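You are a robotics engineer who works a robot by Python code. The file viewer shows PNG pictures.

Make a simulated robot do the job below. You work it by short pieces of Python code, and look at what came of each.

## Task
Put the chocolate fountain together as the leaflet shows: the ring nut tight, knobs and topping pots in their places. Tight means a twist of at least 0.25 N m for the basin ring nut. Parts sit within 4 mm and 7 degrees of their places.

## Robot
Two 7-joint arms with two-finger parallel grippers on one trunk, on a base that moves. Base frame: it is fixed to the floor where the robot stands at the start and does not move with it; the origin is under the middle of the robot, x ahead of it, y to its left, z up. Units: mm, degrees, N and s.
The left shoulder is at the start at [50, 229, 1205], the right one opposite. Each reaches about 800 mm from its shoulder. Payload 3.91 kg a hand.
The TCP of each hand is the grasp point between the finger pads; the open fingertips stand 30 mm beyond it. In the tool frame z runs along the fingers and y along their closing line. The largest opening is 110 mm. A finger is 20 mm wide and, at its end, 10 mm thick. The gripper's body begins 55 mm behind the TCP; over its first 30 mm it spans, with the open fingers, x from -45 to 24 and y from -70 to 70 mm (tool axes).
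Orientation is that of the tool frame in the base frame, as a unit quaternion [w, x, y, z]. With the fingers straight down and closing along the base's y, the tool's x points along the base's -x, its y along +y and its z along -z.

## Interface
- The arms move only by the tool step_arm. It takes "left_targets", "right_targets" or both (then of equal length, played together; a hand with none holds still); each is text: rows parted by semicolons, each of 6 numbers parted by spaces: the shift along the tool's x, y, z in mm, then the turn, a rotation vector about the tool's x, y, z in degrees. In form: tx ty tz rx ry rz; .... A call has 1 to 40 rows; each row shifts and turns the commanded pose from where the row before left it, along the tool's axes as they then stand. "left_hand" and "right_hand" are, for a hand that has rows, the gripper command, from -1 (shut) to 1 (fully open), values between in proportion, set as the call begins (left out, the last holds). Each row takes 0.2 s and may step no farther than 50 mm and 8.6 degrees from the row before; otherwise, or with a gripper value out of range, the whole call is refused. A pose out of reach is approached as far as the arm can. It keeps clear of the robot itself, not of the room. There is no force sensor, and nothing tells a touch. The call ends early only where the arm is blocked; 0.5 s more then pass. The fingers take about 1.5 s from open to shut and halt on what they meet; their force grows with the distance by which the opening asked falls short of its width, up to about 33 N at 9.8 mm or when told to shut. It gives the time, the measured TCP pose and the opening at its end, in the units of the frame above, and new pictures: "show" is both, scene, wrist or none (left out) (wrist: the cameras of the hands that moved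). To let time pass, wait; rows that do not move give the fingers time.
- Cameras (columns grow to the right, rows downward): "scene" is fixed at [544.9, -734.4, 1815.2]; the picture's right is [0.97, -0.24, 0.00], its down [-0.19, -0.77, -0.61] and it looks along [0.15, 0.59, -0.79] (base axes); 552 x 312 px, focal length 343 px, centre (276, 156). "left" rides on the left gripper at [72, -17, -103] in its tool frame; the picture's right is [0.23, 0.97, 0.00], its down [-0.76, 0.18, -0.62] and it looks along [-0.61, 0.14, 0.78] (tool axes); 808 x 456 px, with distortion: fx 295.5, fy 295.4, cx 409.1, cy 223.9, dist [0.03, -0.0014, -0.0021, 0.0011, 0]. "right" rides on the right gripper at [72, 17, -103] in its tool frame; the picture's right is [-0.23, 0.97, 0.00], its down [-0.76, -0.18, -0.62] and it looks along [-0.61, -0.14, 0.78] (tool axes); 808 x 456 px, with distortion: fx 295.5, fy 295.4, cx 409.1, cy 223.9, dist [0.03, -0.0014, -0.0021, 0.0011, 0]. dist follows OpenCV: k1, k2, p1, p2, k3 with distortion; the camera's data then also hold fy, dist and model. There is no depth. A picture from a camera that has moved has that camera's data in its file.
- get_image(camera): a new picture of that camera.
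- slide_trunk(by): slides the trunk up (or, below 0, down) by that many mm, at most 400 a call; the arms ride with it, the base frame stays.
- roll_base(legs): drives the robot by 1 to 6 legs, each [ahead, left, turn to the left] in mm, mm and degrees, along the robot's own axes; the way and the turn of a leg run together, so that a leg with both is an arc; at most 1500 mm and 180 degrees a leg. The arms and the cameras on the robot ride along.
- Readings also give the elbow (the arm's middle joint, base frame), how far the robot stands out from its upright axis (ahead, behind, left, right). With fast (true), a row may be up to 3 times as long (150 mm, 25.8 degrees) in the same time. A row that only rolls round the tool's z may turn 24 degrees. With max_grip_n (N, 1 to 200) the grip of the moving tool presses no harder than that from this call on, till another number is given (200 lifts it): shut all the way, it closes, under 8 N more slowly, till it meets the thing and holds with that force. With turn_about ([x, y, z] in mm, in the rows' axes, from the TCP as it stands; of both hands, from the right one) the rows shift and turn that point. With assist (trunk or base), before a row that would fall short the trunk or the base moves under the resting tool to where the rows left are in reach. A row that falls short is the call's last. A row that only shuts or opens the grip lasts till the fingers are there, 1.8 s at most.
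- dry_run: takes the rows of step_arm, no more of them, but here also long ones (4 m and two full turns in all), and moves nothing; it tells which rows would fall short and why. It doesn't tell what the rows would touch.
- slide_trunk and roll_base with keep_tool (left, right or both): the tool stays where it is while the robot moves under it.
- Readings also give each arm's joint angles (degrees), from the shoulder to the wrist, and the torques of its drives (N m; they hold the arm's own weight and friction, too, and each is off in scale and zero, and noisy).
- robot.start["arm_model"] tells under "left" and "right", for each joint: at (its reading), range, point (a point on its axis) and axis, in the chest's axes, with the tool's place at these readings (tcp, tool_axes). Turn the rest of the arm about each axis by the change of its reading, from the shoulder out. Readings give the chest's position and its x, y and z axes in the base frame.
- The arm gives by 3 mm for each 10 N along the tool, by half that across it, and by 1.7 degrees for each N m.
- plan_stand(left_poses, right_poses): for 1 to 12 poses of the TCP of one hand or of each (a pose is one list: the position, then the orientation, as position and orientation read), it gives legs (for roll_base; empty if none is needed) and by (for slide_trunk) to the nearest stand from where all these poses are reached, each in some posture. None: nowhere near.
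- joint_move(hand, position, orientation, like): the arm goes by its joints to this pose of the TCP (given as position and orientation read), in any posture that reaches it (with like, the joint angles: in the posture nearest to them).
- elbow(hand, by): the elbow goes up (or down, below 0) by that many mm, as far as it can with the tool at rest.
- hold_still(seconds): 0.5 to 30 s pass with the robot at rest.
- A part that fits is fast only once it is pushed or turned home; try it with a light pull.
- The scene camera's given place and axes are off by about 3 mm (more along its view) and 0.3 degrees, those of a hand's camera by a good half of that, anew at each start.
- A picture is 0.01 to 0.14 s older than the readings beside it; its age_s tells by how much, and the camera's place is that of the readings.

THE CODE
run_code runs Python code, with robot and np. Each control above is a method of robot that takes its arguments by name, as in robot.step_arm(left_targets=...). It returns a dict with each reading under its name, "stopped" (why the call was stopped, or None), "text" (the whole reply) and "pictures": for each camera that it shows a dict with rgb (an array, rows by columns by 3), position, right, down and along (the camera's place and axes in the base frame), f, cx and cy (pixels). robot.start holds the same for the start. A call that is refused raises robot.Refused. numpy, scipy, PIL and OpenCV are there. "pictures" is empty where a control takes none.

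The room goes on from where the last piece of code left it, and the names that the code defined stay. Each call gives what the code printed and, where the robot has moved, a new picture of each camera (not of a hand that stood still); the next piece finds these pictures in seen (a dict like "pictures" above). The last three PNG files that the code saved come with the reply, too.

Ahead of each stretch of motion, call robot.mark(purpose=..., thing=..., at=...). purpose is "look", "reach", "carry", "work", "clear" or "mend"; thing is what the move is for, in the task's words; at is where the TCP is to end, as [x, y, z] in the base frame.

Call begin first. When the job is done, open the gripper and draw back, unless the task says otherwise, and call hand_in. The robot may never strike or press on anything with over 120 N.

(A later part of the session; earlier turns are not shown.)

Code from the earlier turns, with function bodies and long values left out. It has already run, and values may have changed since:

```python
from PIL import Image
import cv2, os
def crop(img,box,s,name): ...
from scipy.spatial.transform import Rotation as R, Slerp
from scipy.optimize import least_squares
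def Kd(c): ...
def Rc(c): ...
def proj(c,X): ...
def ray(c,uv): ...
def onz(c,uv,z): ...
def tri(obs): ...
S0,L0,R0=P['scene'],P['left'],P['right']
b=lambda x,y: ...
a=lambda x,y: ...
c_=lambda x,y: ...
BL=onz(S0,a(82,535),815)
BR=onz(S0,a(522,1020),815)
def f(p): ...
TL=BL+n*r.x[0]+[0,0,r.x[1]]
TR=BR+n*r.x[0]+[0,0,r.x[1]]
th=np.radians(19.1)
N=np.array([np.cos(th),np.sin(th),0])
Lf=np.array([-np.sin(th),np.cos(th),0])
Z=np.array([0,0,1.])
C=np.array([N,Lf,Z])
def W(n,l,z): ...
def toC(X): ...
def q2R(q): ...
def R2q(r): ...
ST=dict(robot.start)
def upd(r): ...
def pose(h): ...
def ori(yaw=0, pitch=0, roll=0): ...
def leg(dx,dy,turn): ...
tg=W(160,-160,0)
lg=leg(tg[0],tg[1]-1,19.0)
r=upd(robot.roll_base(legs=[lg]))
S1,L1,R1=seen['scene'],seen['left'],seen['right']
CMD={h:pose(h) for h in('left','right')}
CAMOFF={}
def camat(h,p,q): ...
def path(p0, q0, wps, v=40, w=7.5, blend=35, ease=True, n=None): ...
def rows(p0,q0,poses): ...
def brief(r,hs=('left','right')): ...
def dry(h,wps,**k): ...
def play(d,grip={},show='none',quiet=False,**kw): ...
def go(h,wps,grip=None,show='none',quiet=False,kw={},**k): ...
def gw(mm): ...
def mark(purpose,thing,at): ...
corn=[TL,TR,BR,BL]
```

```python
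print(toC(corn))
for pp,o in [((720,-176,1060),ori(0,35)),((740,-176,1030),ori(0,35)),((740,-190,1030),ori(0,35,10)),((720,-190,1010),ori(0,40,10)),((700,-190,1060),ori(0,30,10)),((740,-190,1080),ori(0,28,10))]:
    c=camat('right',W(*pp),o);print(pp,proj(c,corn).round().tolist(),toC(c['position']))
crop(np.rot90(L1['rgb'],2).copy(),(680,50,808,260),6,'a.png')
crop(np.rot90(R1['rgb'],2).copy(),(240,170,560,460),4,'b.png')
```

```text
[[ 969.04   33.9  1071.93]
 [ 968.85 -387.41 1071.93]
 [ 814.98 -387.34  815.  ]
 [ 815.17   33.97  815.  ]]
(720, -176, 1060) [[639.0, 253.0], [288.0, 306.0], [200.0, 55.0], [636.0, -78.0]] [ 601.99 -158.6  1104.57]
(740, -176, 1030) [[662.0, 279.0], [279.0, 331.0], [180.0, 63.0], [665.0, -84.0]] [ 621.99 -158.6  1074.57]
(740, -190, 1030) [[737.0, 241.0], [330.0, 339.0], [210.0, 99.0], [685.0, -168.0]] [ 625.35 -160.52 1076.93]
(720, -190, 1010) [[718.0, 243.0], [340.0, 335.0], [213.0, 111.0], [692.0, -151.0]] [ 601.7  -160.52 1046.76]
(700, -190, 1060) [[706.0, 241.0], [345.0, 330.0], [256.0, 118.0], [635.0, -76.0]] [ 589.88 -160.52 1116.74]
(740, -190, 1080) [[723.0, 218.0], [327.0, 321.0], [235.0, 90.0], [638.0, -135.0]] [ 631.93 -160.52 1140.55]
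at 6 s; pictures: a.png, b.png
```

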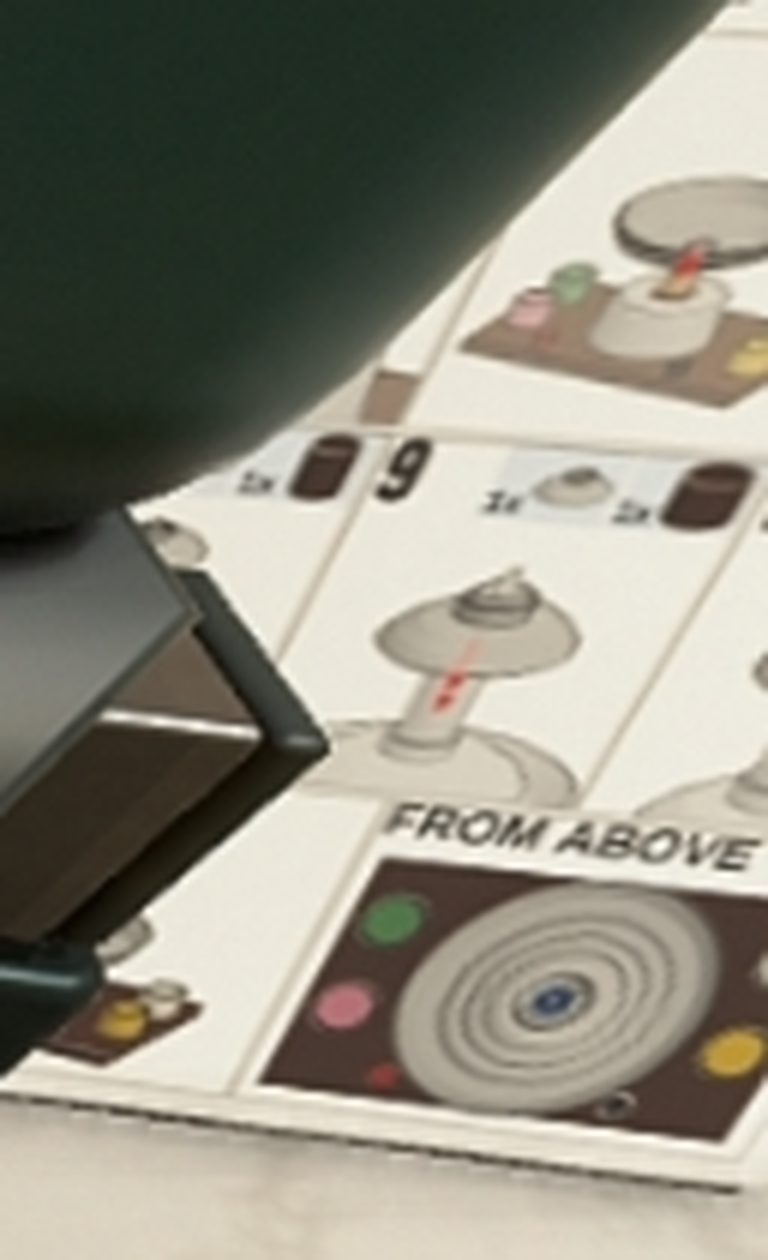

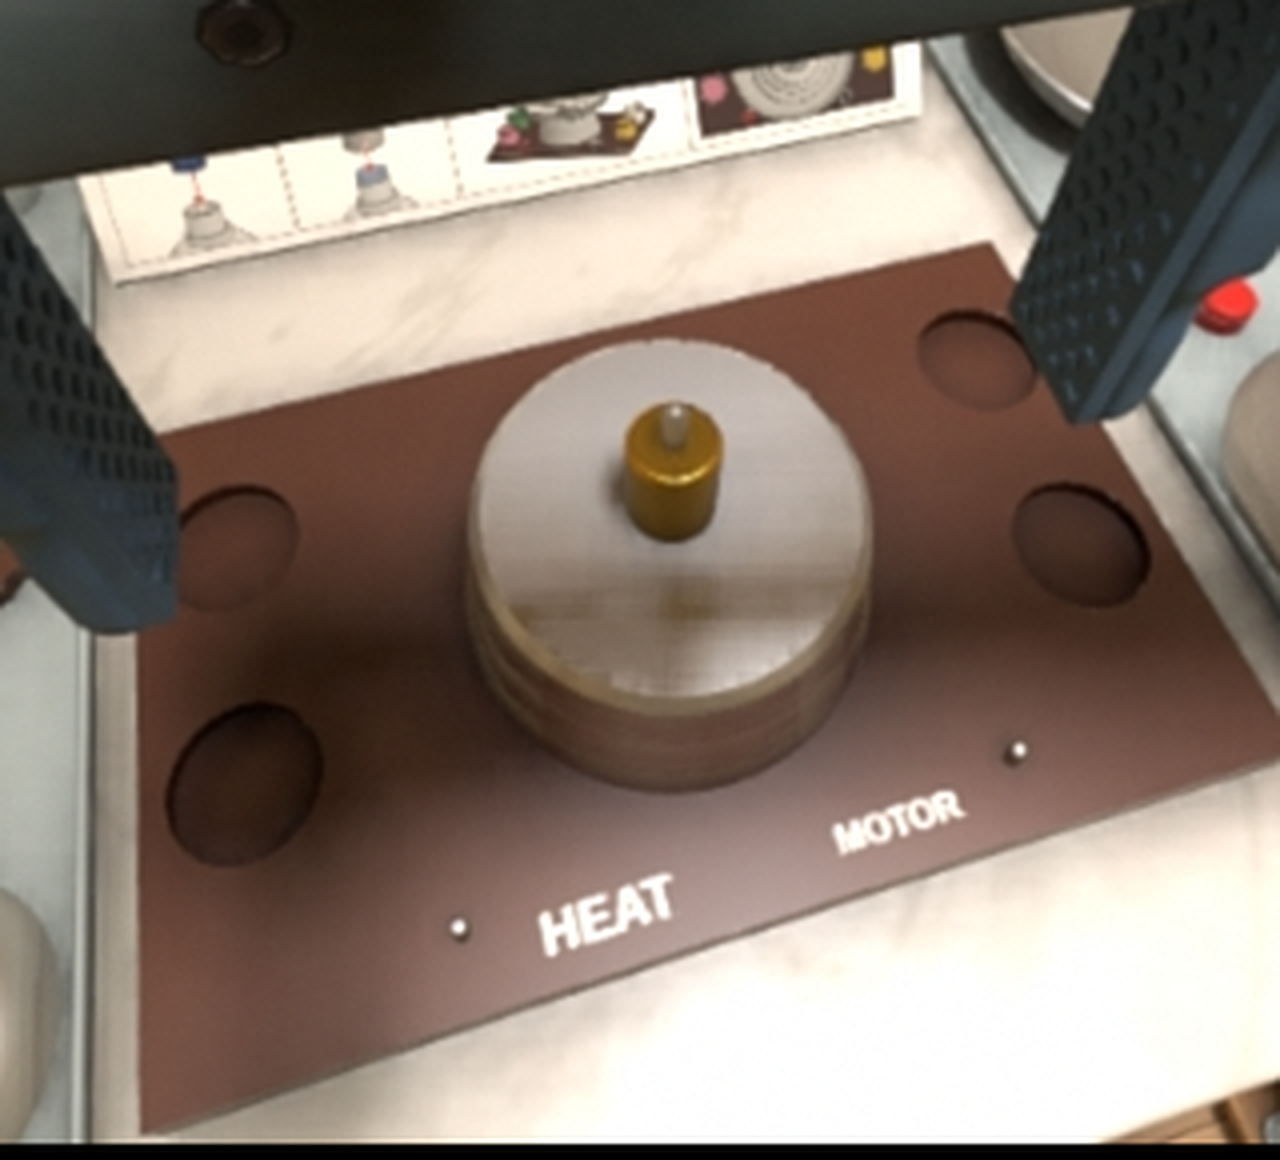

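```python
def rect(c,s=4):
    Wd,H=int(421*s),int(300*s)
    uu,vv=np.meshgrid(np.linspace(0,1,Wd),np.linspace(0,1,H))
    X=TL+uu[...,None]*(TR-TL)+vv[...,None]*(BL-TL)
    m=proj(c,X.reshape(-1,3)).reshape(H,Wd,2).astype(np.float32)
    return cv2.remap(c['rgb'],m[...,0],m[...,1],cv2.INTER_LANCZOS4)
pp,o=W(715,-176,1065),ori(0,47,-8)
print(proj(camat('right',pp,o),corn))
mark('look','leaflet',pp)
r=go('right',[(pp,o)],show='wrist')
R2=r['pictures']['right']
Image.fromarray(rect(R2)).save('a.png')
```

```text
[[ 591.8   226.67]
 [ 260.74  248.69]
 [ 145.04  -57.15]
 [ 674.48 -128.77]]
right C [ 713.15 -176.36 1064.2 ] err [-1.85 -0.36 -0.8 ] rot [ 0.19 -0.02 -0.03] grip 109.9 J [115.9, 8.6, -124.4, 93.5, -118.2, 54.6, -89.7]
t 8.6 chest [ 133.62 -140.99 1205.2 ] stopped None
at 9 s; pictures: scene, right, a.png
```

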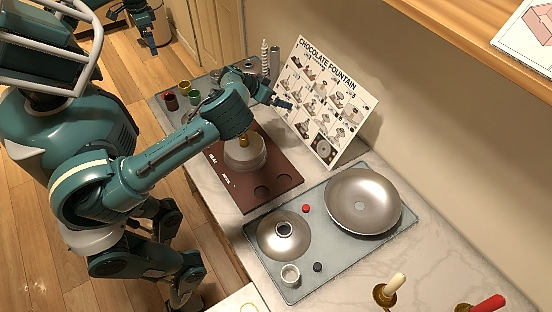

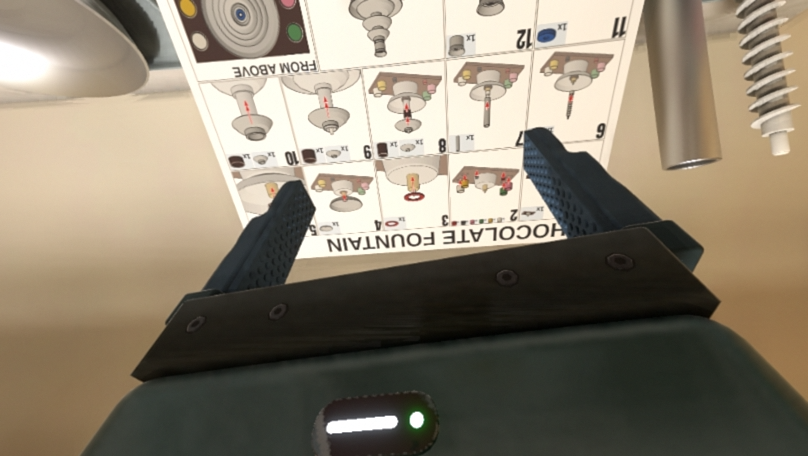

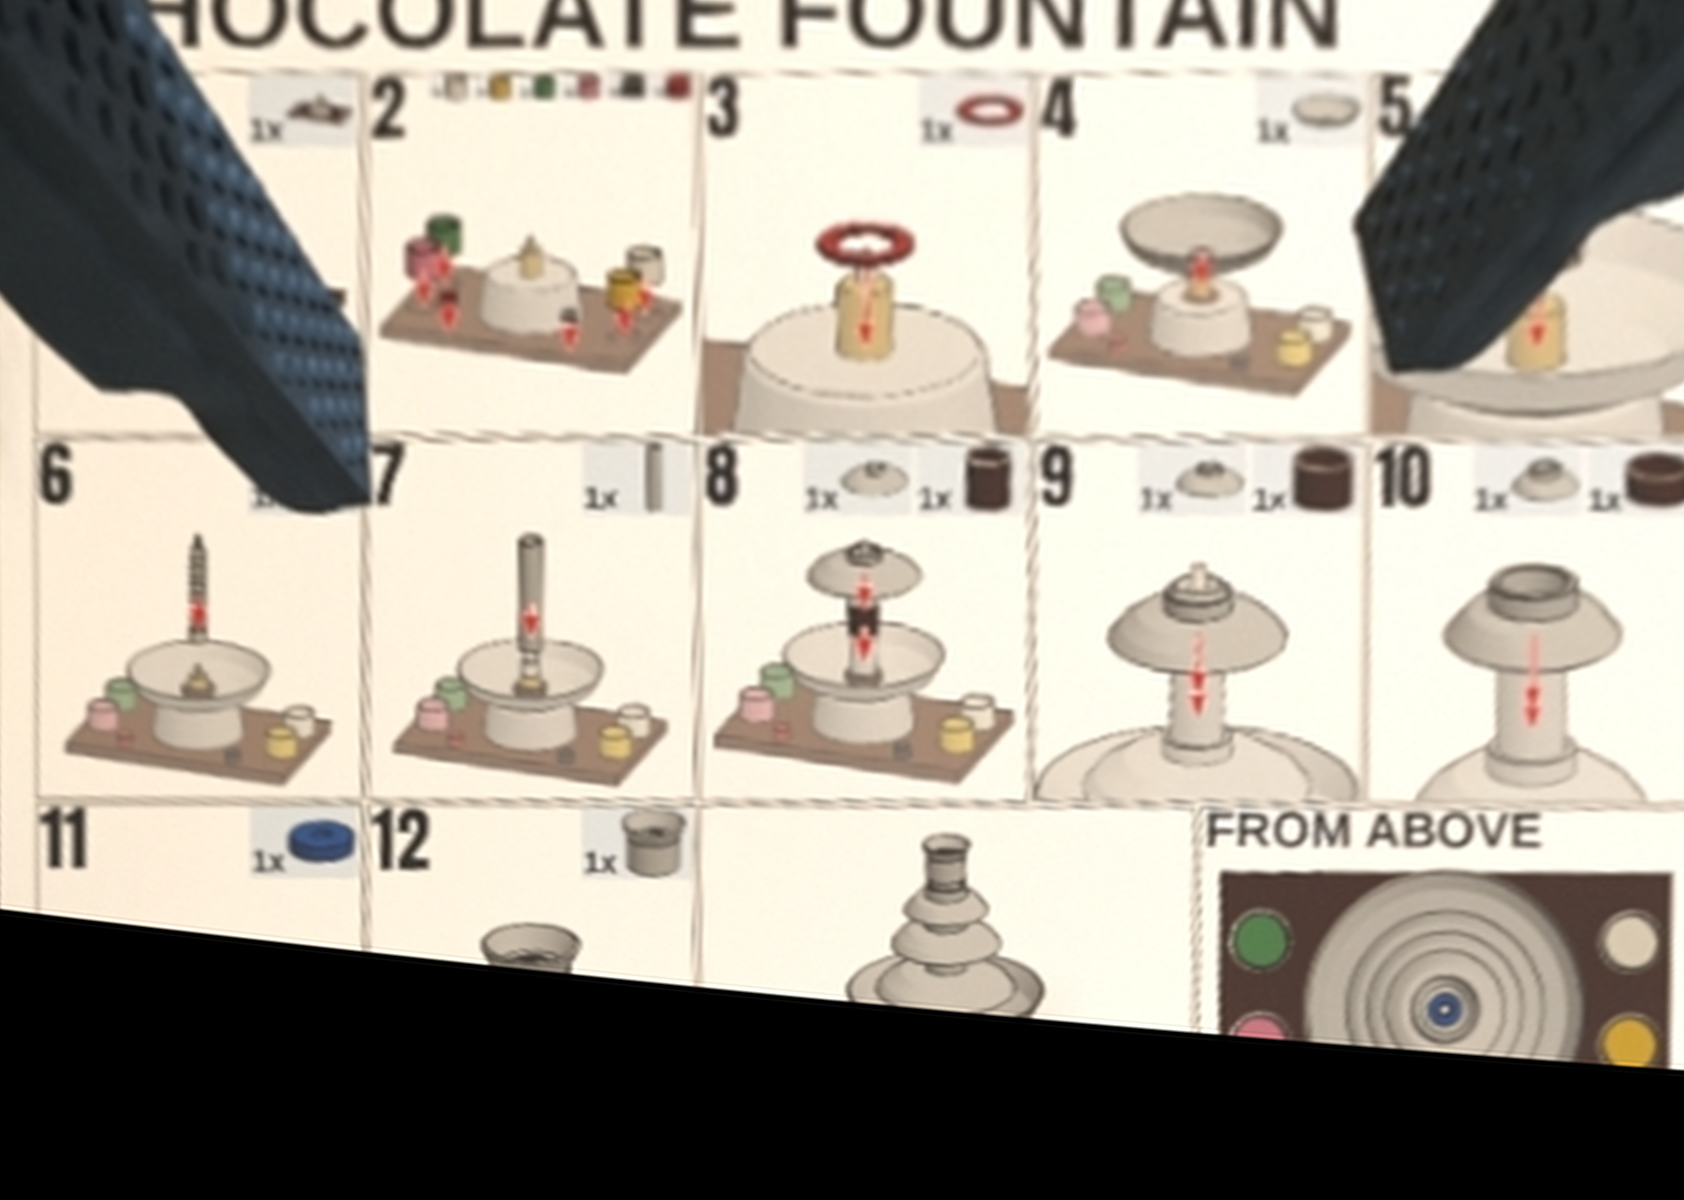

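```python
from PIL import ImageDraw
from scipy.ndimage import map_coordinates, gaussian_filter
def ortho(c,n0,l0,z,half=60,s=6,grid=20):
    k=int(2*half*s)
    jj,ii=np.meshgrid(np.arange(k),np.arange(k))
    X=(n0+half-ii/s)[...,None]*N+(l0+half-jj/s)[...,None]*Lf+z*Z
    m=proj(c,X.reshape(-1,3)).reshape(k,k,2).astype(np.float32)
    im=Image.fromarray(cv2.remap(c['rgb'],m[...,0],m[...,1],cv2.INTER_CUBIC));d=ImageDraw.Draw(im,'RGBA')
    if grid:
        for g in np.arange(np.ceil((n0-half)/grid)*grid,n0+half,grid):
            y=(n0+half-g)*s;d.line([(0,y),(k,y)],fill=(0,255,255,70));d.text((2,y),'%d'%g,fill=(0,0,255,255))
        for g in np.arange(np.ceil((l0-half)/grid)*grid,l0+half,grid):
            x=(l0+half-g)*s;d.line([(x,0),(x,k)],fill=(0,255,255,70));d.text((x+2,2),'%d'%g,fill=(0,0,255,255))
    return im
def sheet(ims,name,cols=None):
    cols=cols or len(ims);w=max(i.width for i in ims);h=max(i.height for i in ims);rws=-(-len(ims)//cols)
    o=Image.new('RGB',(w*cols,h*rws))
    for k,i in enumerate(ims): o.paste(i,((k%cols)*w,(k//cols)*h))
    o.save(name)
def circ(n,l,z,r,ang=None):
    a=np.radians(np.arange(0,360,6.) if ang is None else ang)
    return (n+r*np.cos(a))[:,None]*N+(l+r*np.sin(a))[:,None]*Lf+z*Z
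def over(c,circles,size=560,pad=14,box=None,gain=1,rot=True,gamma=1):
    pts=[proj(c,circ(*x[:4])) if not isinstance(x,np.ndarray) else np.atleast_2d(proj(c,x)) for x in circles]
    if box is None:
        al=np.vstack(pts);lo=al.min(0)-pad;hi=al.max(0)+pad;ce=(lo+hi)/2;h=(hi-lo).max()/2;box=(ce[0]-h,ce[1]-h,2*h)
    s=size/box[2]
    M=np.array([[s,0,-box[0]*s],[0,s,-box[1]*s]])
    im=cv2.warpAffine(c['rgb'],M,(size,size),flags=cv2.INTER_CUBIC)
    im=np.clip(255*(im/255.)**gamma*gain,0,255).astype(np.uint8)
    cols=[(0,255,0),(255,0,255),(0,255,255),(255,255,0),(255,80,0),(80,80,255)]
    for k,p in enumerate(pts):
        for x in (p-box[:2])*s:
            if np.all(np.abs(x)<1e4): cv2.circle(im,(int(round(x[0])),int(round(x[1]))),1,cols[k%6],-1)
    if rot and c['f']<300: im=np.rot90(im,2).copy()
    return Image.fromarray(im)
def edges(c,X,rng=2.5,sig=.6):
    p=proj(c,X);t=np.gradient(p,axis=0);t/=np.linalg.norm(t,axis=1)[:,None];nn=np.c_[t[:,1],-t[:,0]]
    key='_g%g'%sig
    if key not in c: c[key]=gaussian_filter(np.sqrt(c['rgb'].astype(float))*16,(sig,sig,0))
    o=np.arange(-rng-.5,rng+.51,.125);Q=p[:,None]+o[None,:,None]*nn[:,None]
    V=np.stack([map_coordinates(c[key][...,k],[Q[...,1],Q[...,0]],order=3,mode='nearest') for k in range(3)],-1)
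    G=np.linalg.norm(V[:,8:]-V[:,:-8],axis=2);oo=o[4:-4]
    j=(G*np.exp(-.5*(oo/(rng*1.2))**2)).argmax(1);g=G[np.arange(len(p)),j]
    H,Wd=c['rgb'].shape[:2]
    ok=(j>0)&(j<len(oo)-1)&(g>6)&(p[:,0]>2)&(p[:,0]<Wd-3)&(p[:,1]>2)&(p[:,1]<H-3)
    return p+oo[j][:,None]*nn,nn,ok,g
def fitc(views,n,l,z,r,free='nlzr',rng=2.5,it=4,verb=True):
    # views: camera or (camera,a0,a1); angles in the counter frame, 0 = away from the robot
    x=dict(n=n,l=l,z=z,r=r)
    for i in range(it):
        D=[]
        for v in views:
            c,a0,a1=v if isinstance(v,tuple) else (v,0,360)
            ang=np.arange(a0,a1,4.)
            e,nn,ok,g=edges(c,circ(x['n'],x['l'],x['z'],x['r'],ang),rng if i<2 else min(rng,1.5))
            D.append((c,ang[ok],e[ok],nn[ok],np.sqrt(np.minimum(g[ok],40)/40)))
        def res(p,parts=False):
            y=dict(x);y.update(zip(free,p))
            o=[((np.atleast_2d(proj(c,circ(y['n'],y['l'],y['z'],y['r'],a)))-e)*nn).sum(1)*w for c,a,e,nn,w in D if len(a)]
            return o if parts else np.concatenate(o)
        s=least_squares(res,[x[k] for k in free],loss='cauchy',f_scale=.4);x.update(zip(free,s.x))
    if verb: print('  fit n %.1f l %.1f z %.1f r %.2f'%(x['n'],x['l'],x['z'],x['r']),'res',[(len(o),round(float(np.median(np.abs(o))),2)) for o in res(s.x,True)])
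    return x['n'],x['l'],x['z'],x['r']
sheet([ortho(c,595,-172,830,215,2,50) for c in(S0,R0,R1,L1)],'a.png',2)
sheet([ortho(c,680,185,820,260,1.7,50) for c in(S0,R1,L0,L1)],'b.png',2)
sheet([ortho(c,690,-550,820,260,1.7,50) for c in(S0,R1)],'c.png',2)
for h,c,r_ in(('right',R2,r),): print(q2R(r_[h+'_orientation']).inv().apply(c['position']-r_[h+'_position']))
```

```text
[  72.46   16.89 -104.27]
at 9 s; pictures: a.png, b.png, c.png
```

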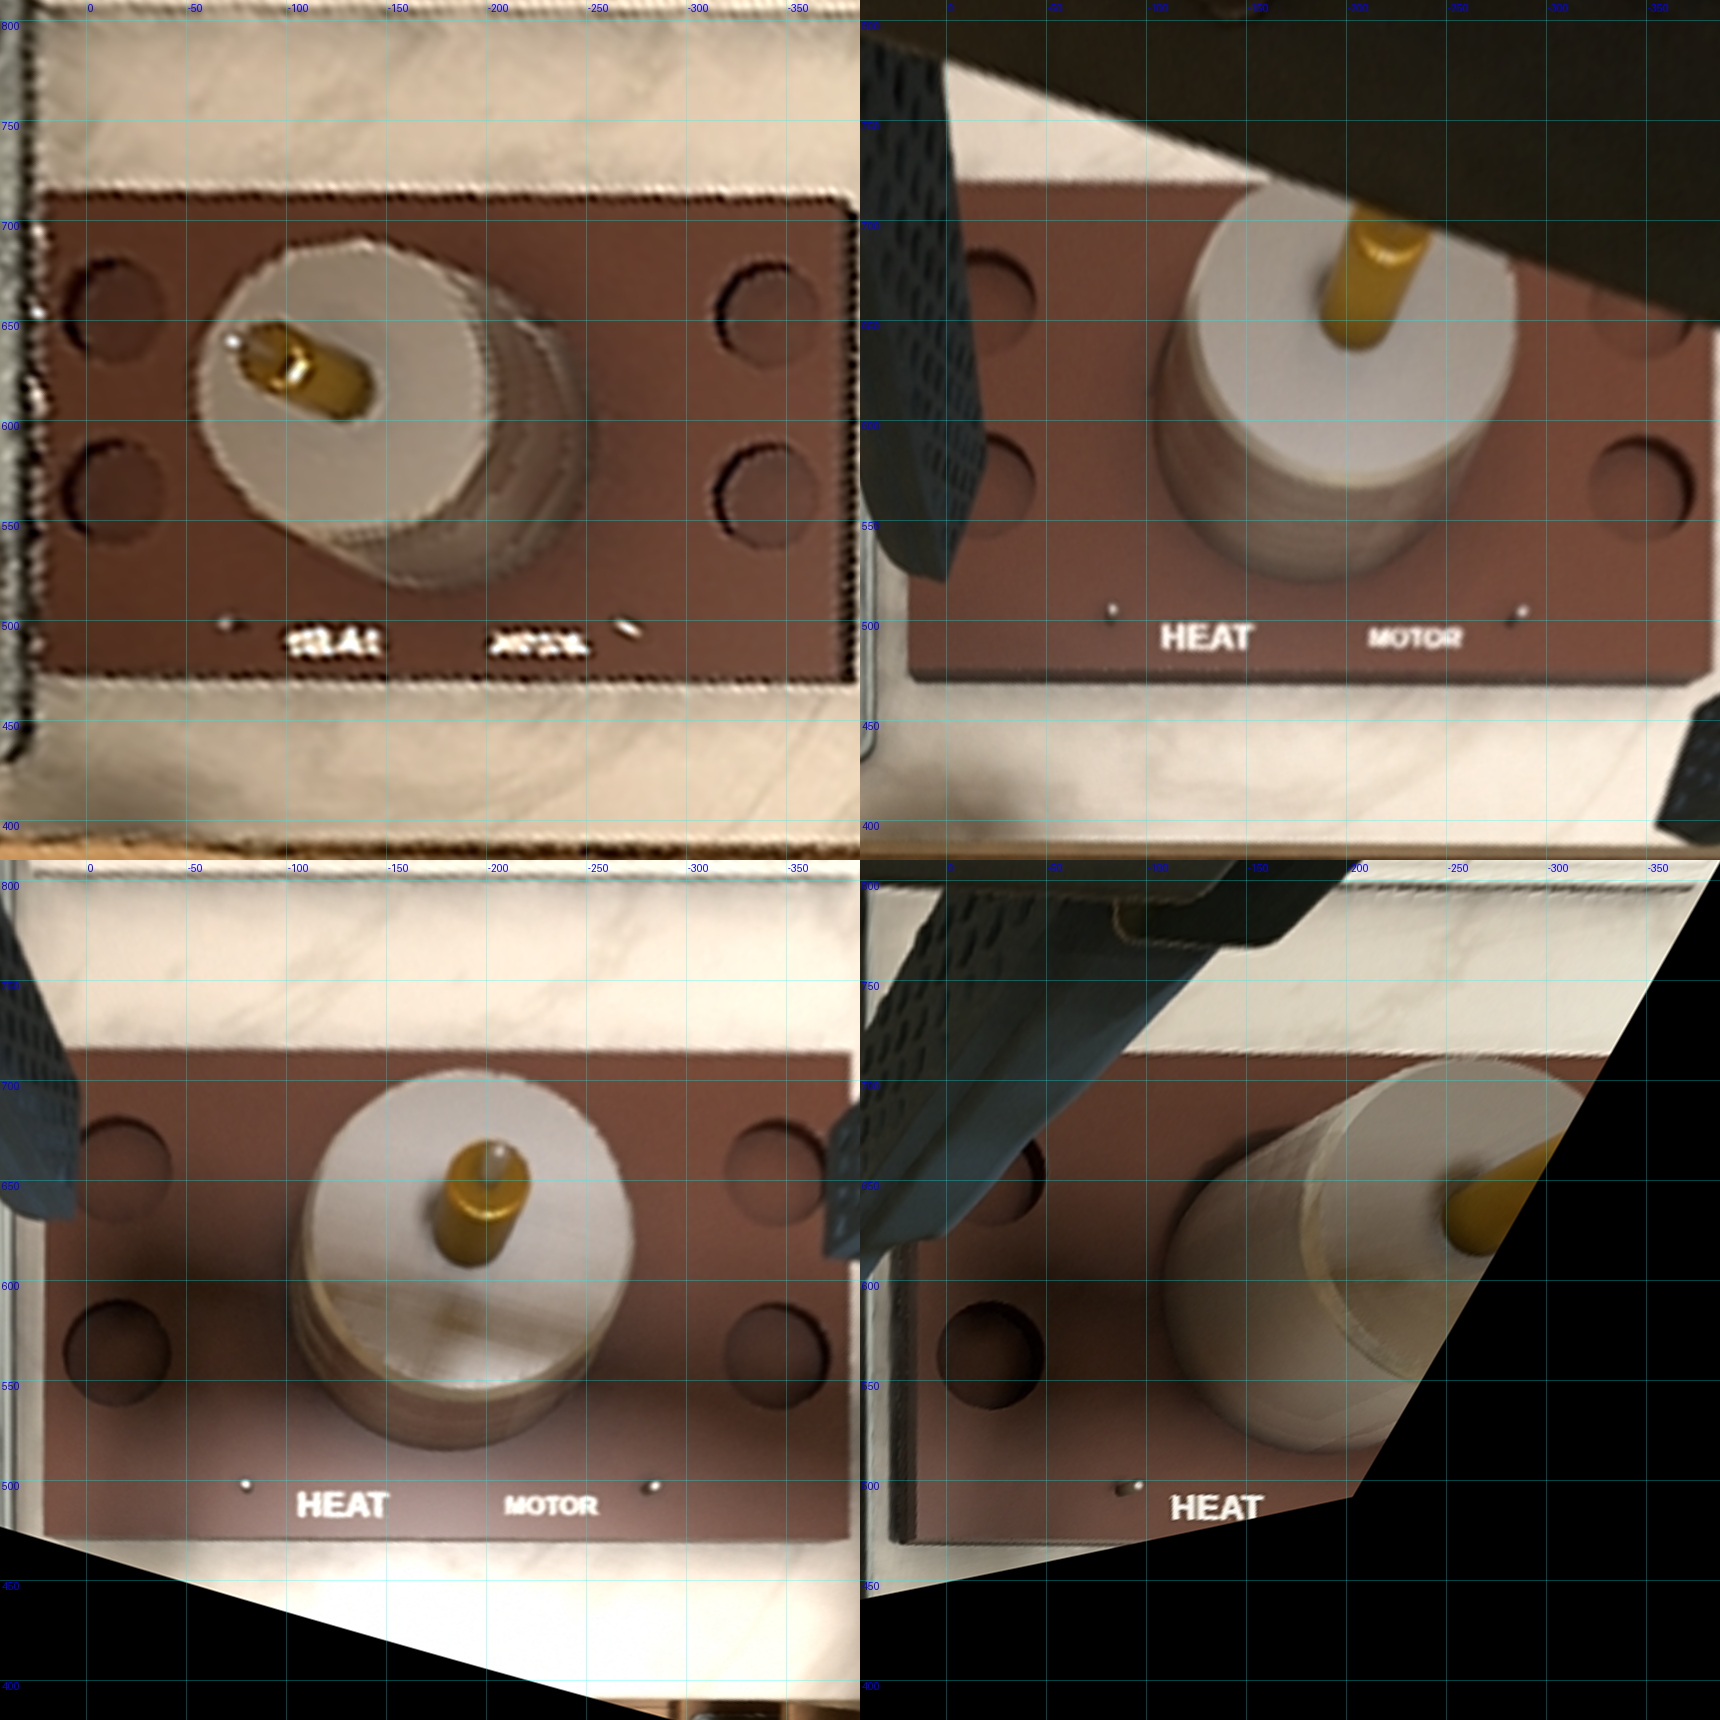

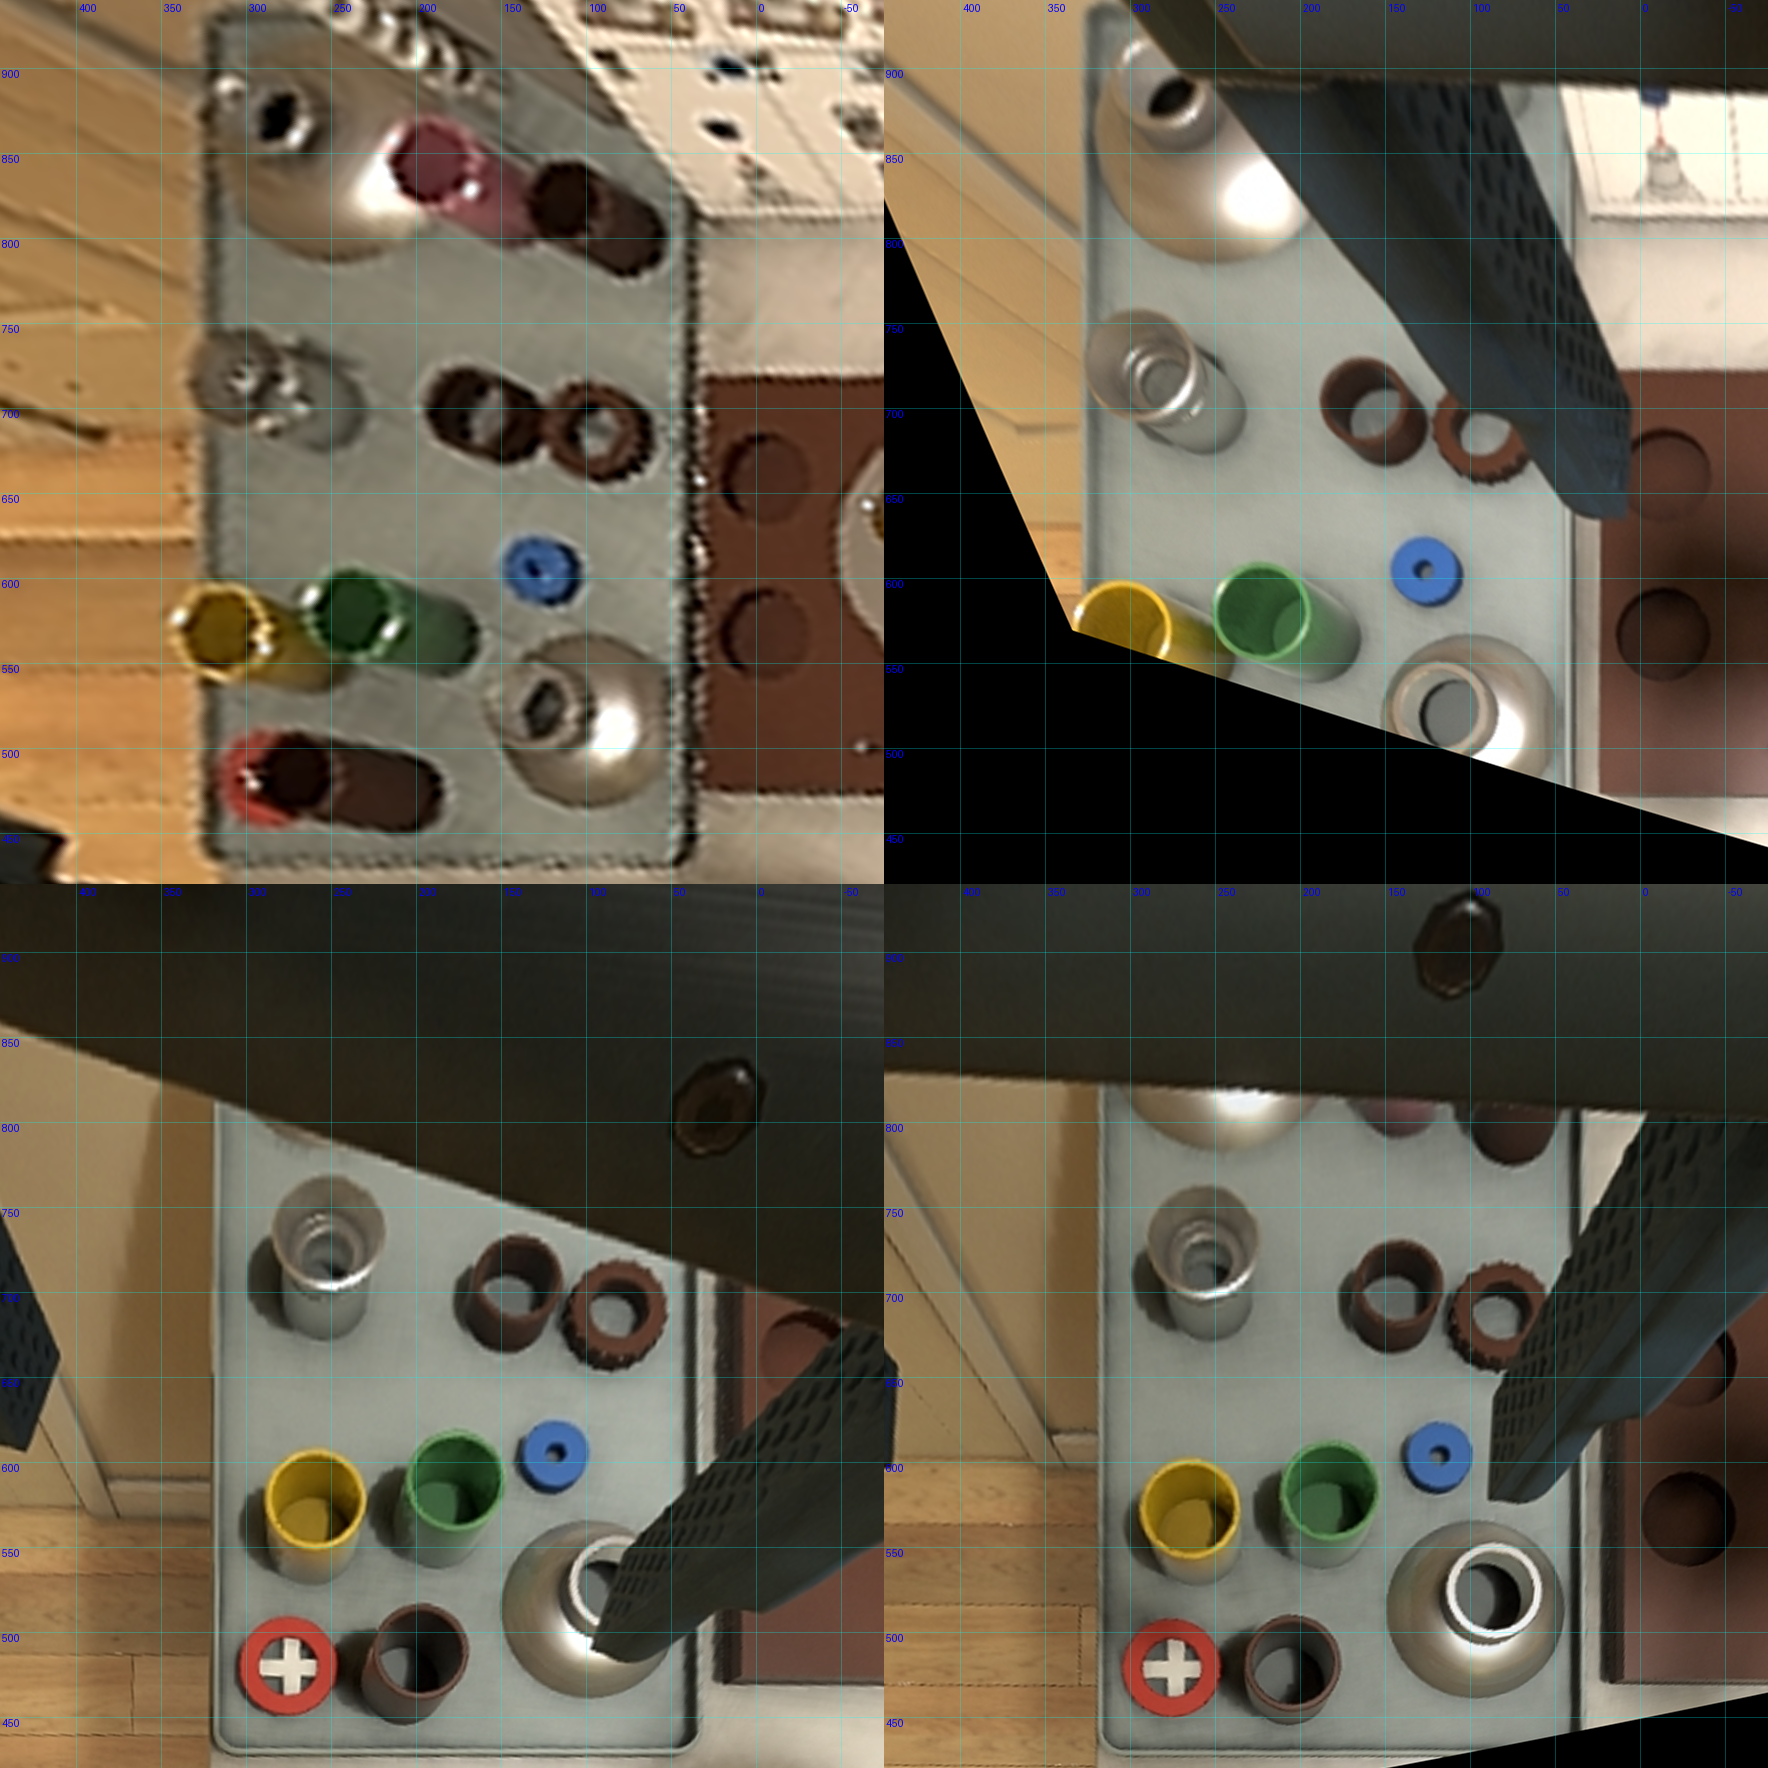

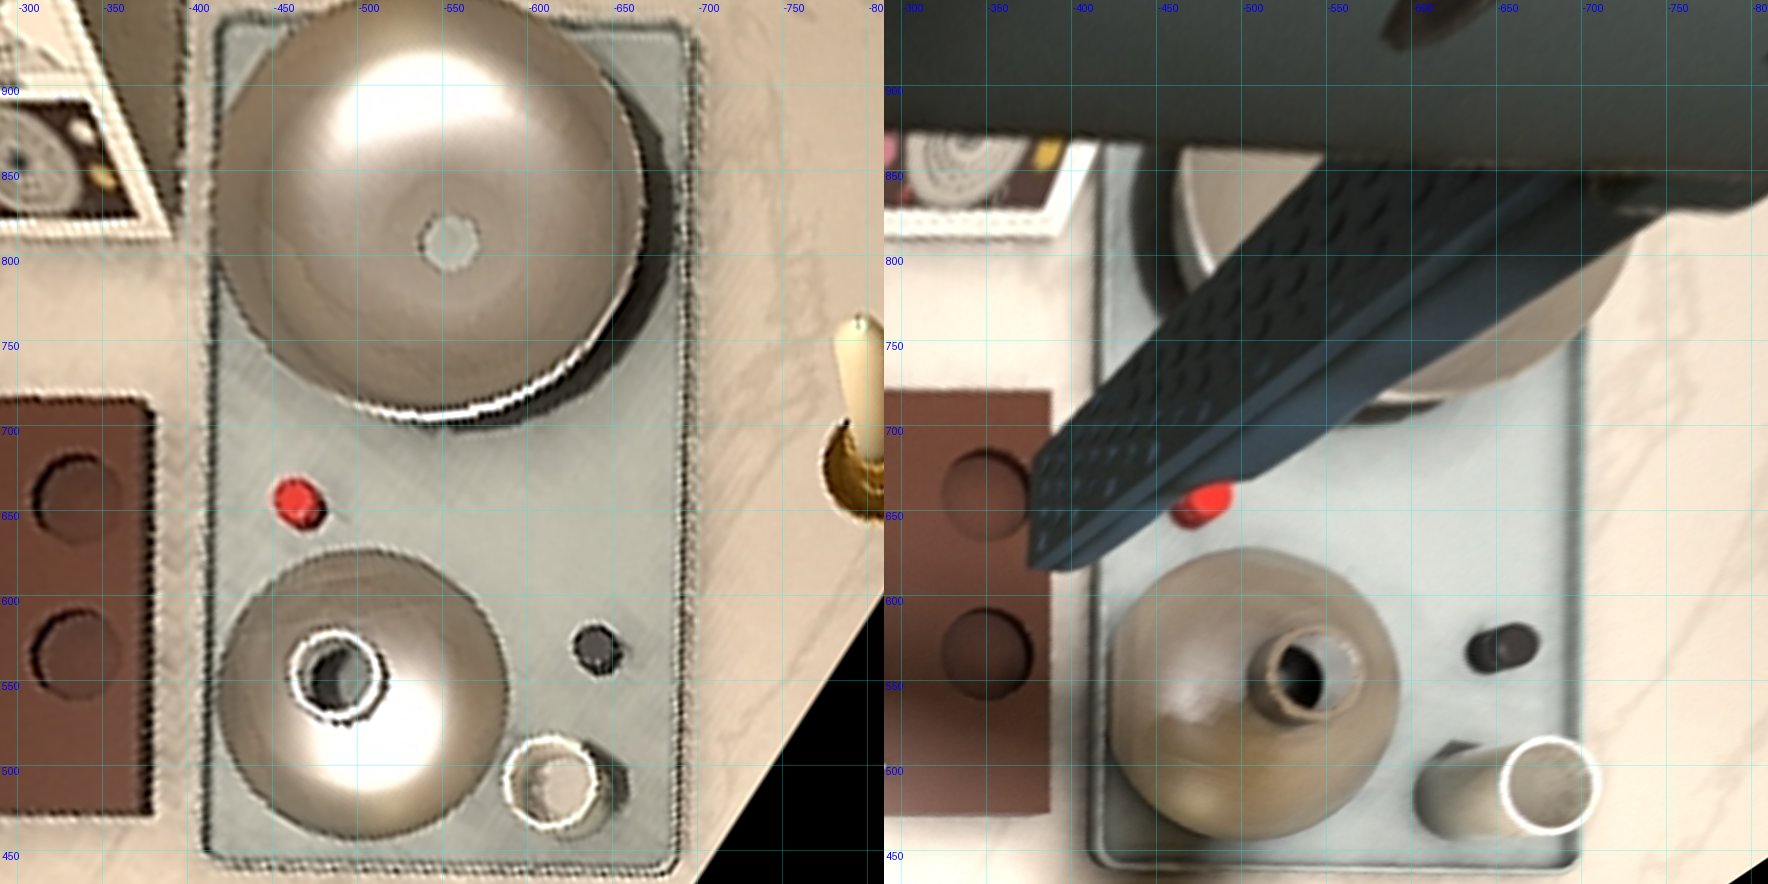

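```python
import copy
RAW={'S0':S0,'L0':L0,'R0':R0,'L1':L1,'R1':R1,'R2':R2}
OBS=[]
def addobs(v,name,n,l,z,r,a0=0,a1=360,rng=2.5,free='nlr',w=1):
    c=RAW[v];print(v,name,end='')
    f=fitc([(c,a0,a1)],n,l,z,r,free,rng)
    ang=np.linspace(a0,a1,12,endpoint=(a1-a0<360))
    OBS[:]=[o for o in OBS if not(o[0]==v and o[1]==name)]
    OBS.append((v,name,proj(c,circ(*f,ang)),w));return over(c,[f],220,8)
L=[('S0','green',580,239,820,27),('S0','yellow',568,317,820,27),('S0','blue',605,129,820,19.5,-90,90),('S0','tierS',516,98,820,51,130,330),
('R1','green',580,222.6,820,28.5),('R1','blue',604.7,127.4,820,19.5,-40,170),('R1','spS',704.7,162.6,820,25.5),('R1','crown',724.7,294,820,32.5),
('L0','green',589.4,177.4,820,28.5),('L0','yellow',578.2,259,820,29),('L0','blue',605.3,118,820,19,-130,60),('L0','red',480.6,275.6,820,28.5),('L0','spL',489.4,197.4,820,27),('L0','spS',707.6,139.7,820,25.5),('L0','crown',734.7,251.5,820,32.5),('L0','tierS',514,98,820,52,0,220),
('L1','green',583.5,182.6,820,28.5),('L1','yellow',573,265,820,29),('L1','blue',604,118,820,19,-130,60),('L1','red',479.4,276,820,28.5),('L1','spL',482.4,203.8,820,27),('L1','spS',704.7,141.5,820,25.5),('L1','crown',730,257.4,820,32.5),('L1','tierS',513.5,97.4,820,52),
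('S0','wBL',654.5,-14,830,26),('S0','wFL',564,-14,830,26),('S0','wBR',653,-340,830,26),('S0','wFR',562.5,-340,830,26),('S0','house',614,-128.5,830,72,-30,170),
('R0','wFR',565.5,-348,830,26.5),('R0','house',654,-206,830,79,60,300),('R1','wBL',655.5,-16.5,830,26.5,150,400),('R1','wFL',563.5,-15.5,830,26.5),('R1','wBR',653.5,-346,830,26.5,-50,230),('R1','wFR',562,-345.5,830,26.5),('R1','house',625.5,-193,830,80),('L1','wFL',562.5,-22.5,830,27),
('S0','white',490.6,-614,820,28),('S0','tierL',542.4,-504,820,85.5),('R1','white',488,-681.8,820,29.5),('R1','tierL',542.4,-506.5,820,86)]
ims=[addobs(*x) for x in L]
sheet(ims,'a.png',7)
```

```text
S0 green  fit n 580.4 l 238.5 z 820.0 r 23.13 res [(90, 0.12)]
S0 yellow  fit n 569.0 l 315.5 z 820.0 r 22.63 res [(90, 0.12)]
S0 blue  fit n 600.5 l 127.0 z 820.0 r 24.21 res [(45, 0.12)]
S0 tierS  fit n 523.3 l 98.5 z 820.0 r 58.75 res [(45, 0.15)]
R1 green  fit n 580.4 l 223.3 z 820.0 r 25.53 res [(90, 0.08)]
R1 blue  fit n 604.8 l 127.5 z 820.0 r 19.62 res [(53, 0.0)]
R1 spS  fit n 703.8 l 162.9 z 820.0 r 25.65 res [(80, 0.03)]
R1 crown  fit n 725.1 l 294.2 z 820.0 r 33.05 res [(83, 0.11)]
L0 green  fit n 587.9 l 178.6 z 820.0 r 27.13 res [(90, 0.36)]
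L0 yellow  fit n 577.0 l 261.3 z 820.0 r 27.42 res [(89, 0.31)]
L0 blue  fit n 605.2 l 118.6 z 820.0 r 19.56 res [(48, 0.11)]
L0 red  fit n 480.4 l 275.4 z 820.0 r 28.84 res [(90, 0.2)]
L0 spL  fit n 490.5 l 198.9 z 820.0 r 26.33 res [(88, 0.29)]
L0 spS  fit n 710.1 l 140.5 z 820.0 r 23.83 res [(88, 0.14)]
L0 crown  fit n 734.7 l 252.0 z 820.0 r 33.19 res [(87, 0.1)]
L0 tierS  fit n 513.7 l 98.3 z 820.0 r 52.39 res [(55, 0.0)]
L1 green  fit n 583.7 l 182.6 z 820.0 r 25.85 res [(90, 0.12)]
L1 yellow  fit n 572.8 l 265.2 z 820.0 r 25.93 res [(90, 0.11)]
L1 blue  fit n 604.0 l 118.8 z 820.0 r 19.81 res [(48, 0.11)]
L1 red  fit n 479.0 l 276.4 z 820.0 r 29.22 res [(90, 0.12)]
L1 spL  fit n 481.9 l 204.6 z 820.0 r 28.40 res [(88, 0.18)]
L1 spS  fit n 707.1 l 141.3 z 820.0 r 23.78 res [(86, 0.25)]
L1 crown  fit n 729.4 l 257.6 z 820.0 r 32.83 res [(89, 0.12)]
L1 tierS  fit n 513.6 l 97.4 z 820.0 r 52.39 res [(90, 0.01)]
S0 wBL  fit n 655.1 l -13.6 z 830.0 r 26.67 res [(90, 0.04)]
S0 wFL  fit n 564.3 l -13.5 z 830.0 r 26.85 res [(90, 0.08)]
S0 wBR  fit n 652.4 l -340.9 z 830.0 r 26.95 res [(90, 0.08)]
S0 wFR  fit n 561.9 l -340.4 z 830.0 r 27.19 res [(90, 0.09)]
S0 house  fit n 614.9 l -131.2 z 830.0 r 75.13 res [(50, 0.12)]
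R0 wFR  fit n 565.2 l -347.1 z 830.0 r 27.01 res [(82, 0.05)]
R0 house  fit n 654.5 l -205.3 z 830.0 r 80.53 res [(54, 0.1)]
R1 wBL  fit n 654.9 l -16.1 z 830.0 r 27.08 res [(45, 0.06)]
R1 wFL  fit n 563.5 l -15.3 z 830.0 r 26.94 res [(90, 0.09)]
R1 wBR  fit n 653.4 l -345.2 z 830.0 r 26.93 res [(69, 0.06)]
R1 wFR  fit n 562.1 l -345.0 z 830.0 r 26.77 res [(90, 0.1)]
R1 house  fit n 625.7 l -192.1 z 830.0 r 80.00 res [(85, 0.13)]
L1 wFL  fit n 562.4 l -22.0 z 830.0 r 26.99 res [(90, 0.01)]
S0 white  fit n 491.2 l -615.4 z 820.0 r 25.90 res [(90, 0.18)]
S0 tierL  fit n 541.4 l -503.0 z 820.0 r 86.24 res [(89, 0.12)]
R1 white  fit n 488.1 l -681.2 z 820.0 r 29.39 res [(69, 0.1)]
R1 tierL  fit n 542.0 l -505.0 z 820.0 r 86.66 res [(87, 0.2)]
at 9 s; pictures: a.png
```

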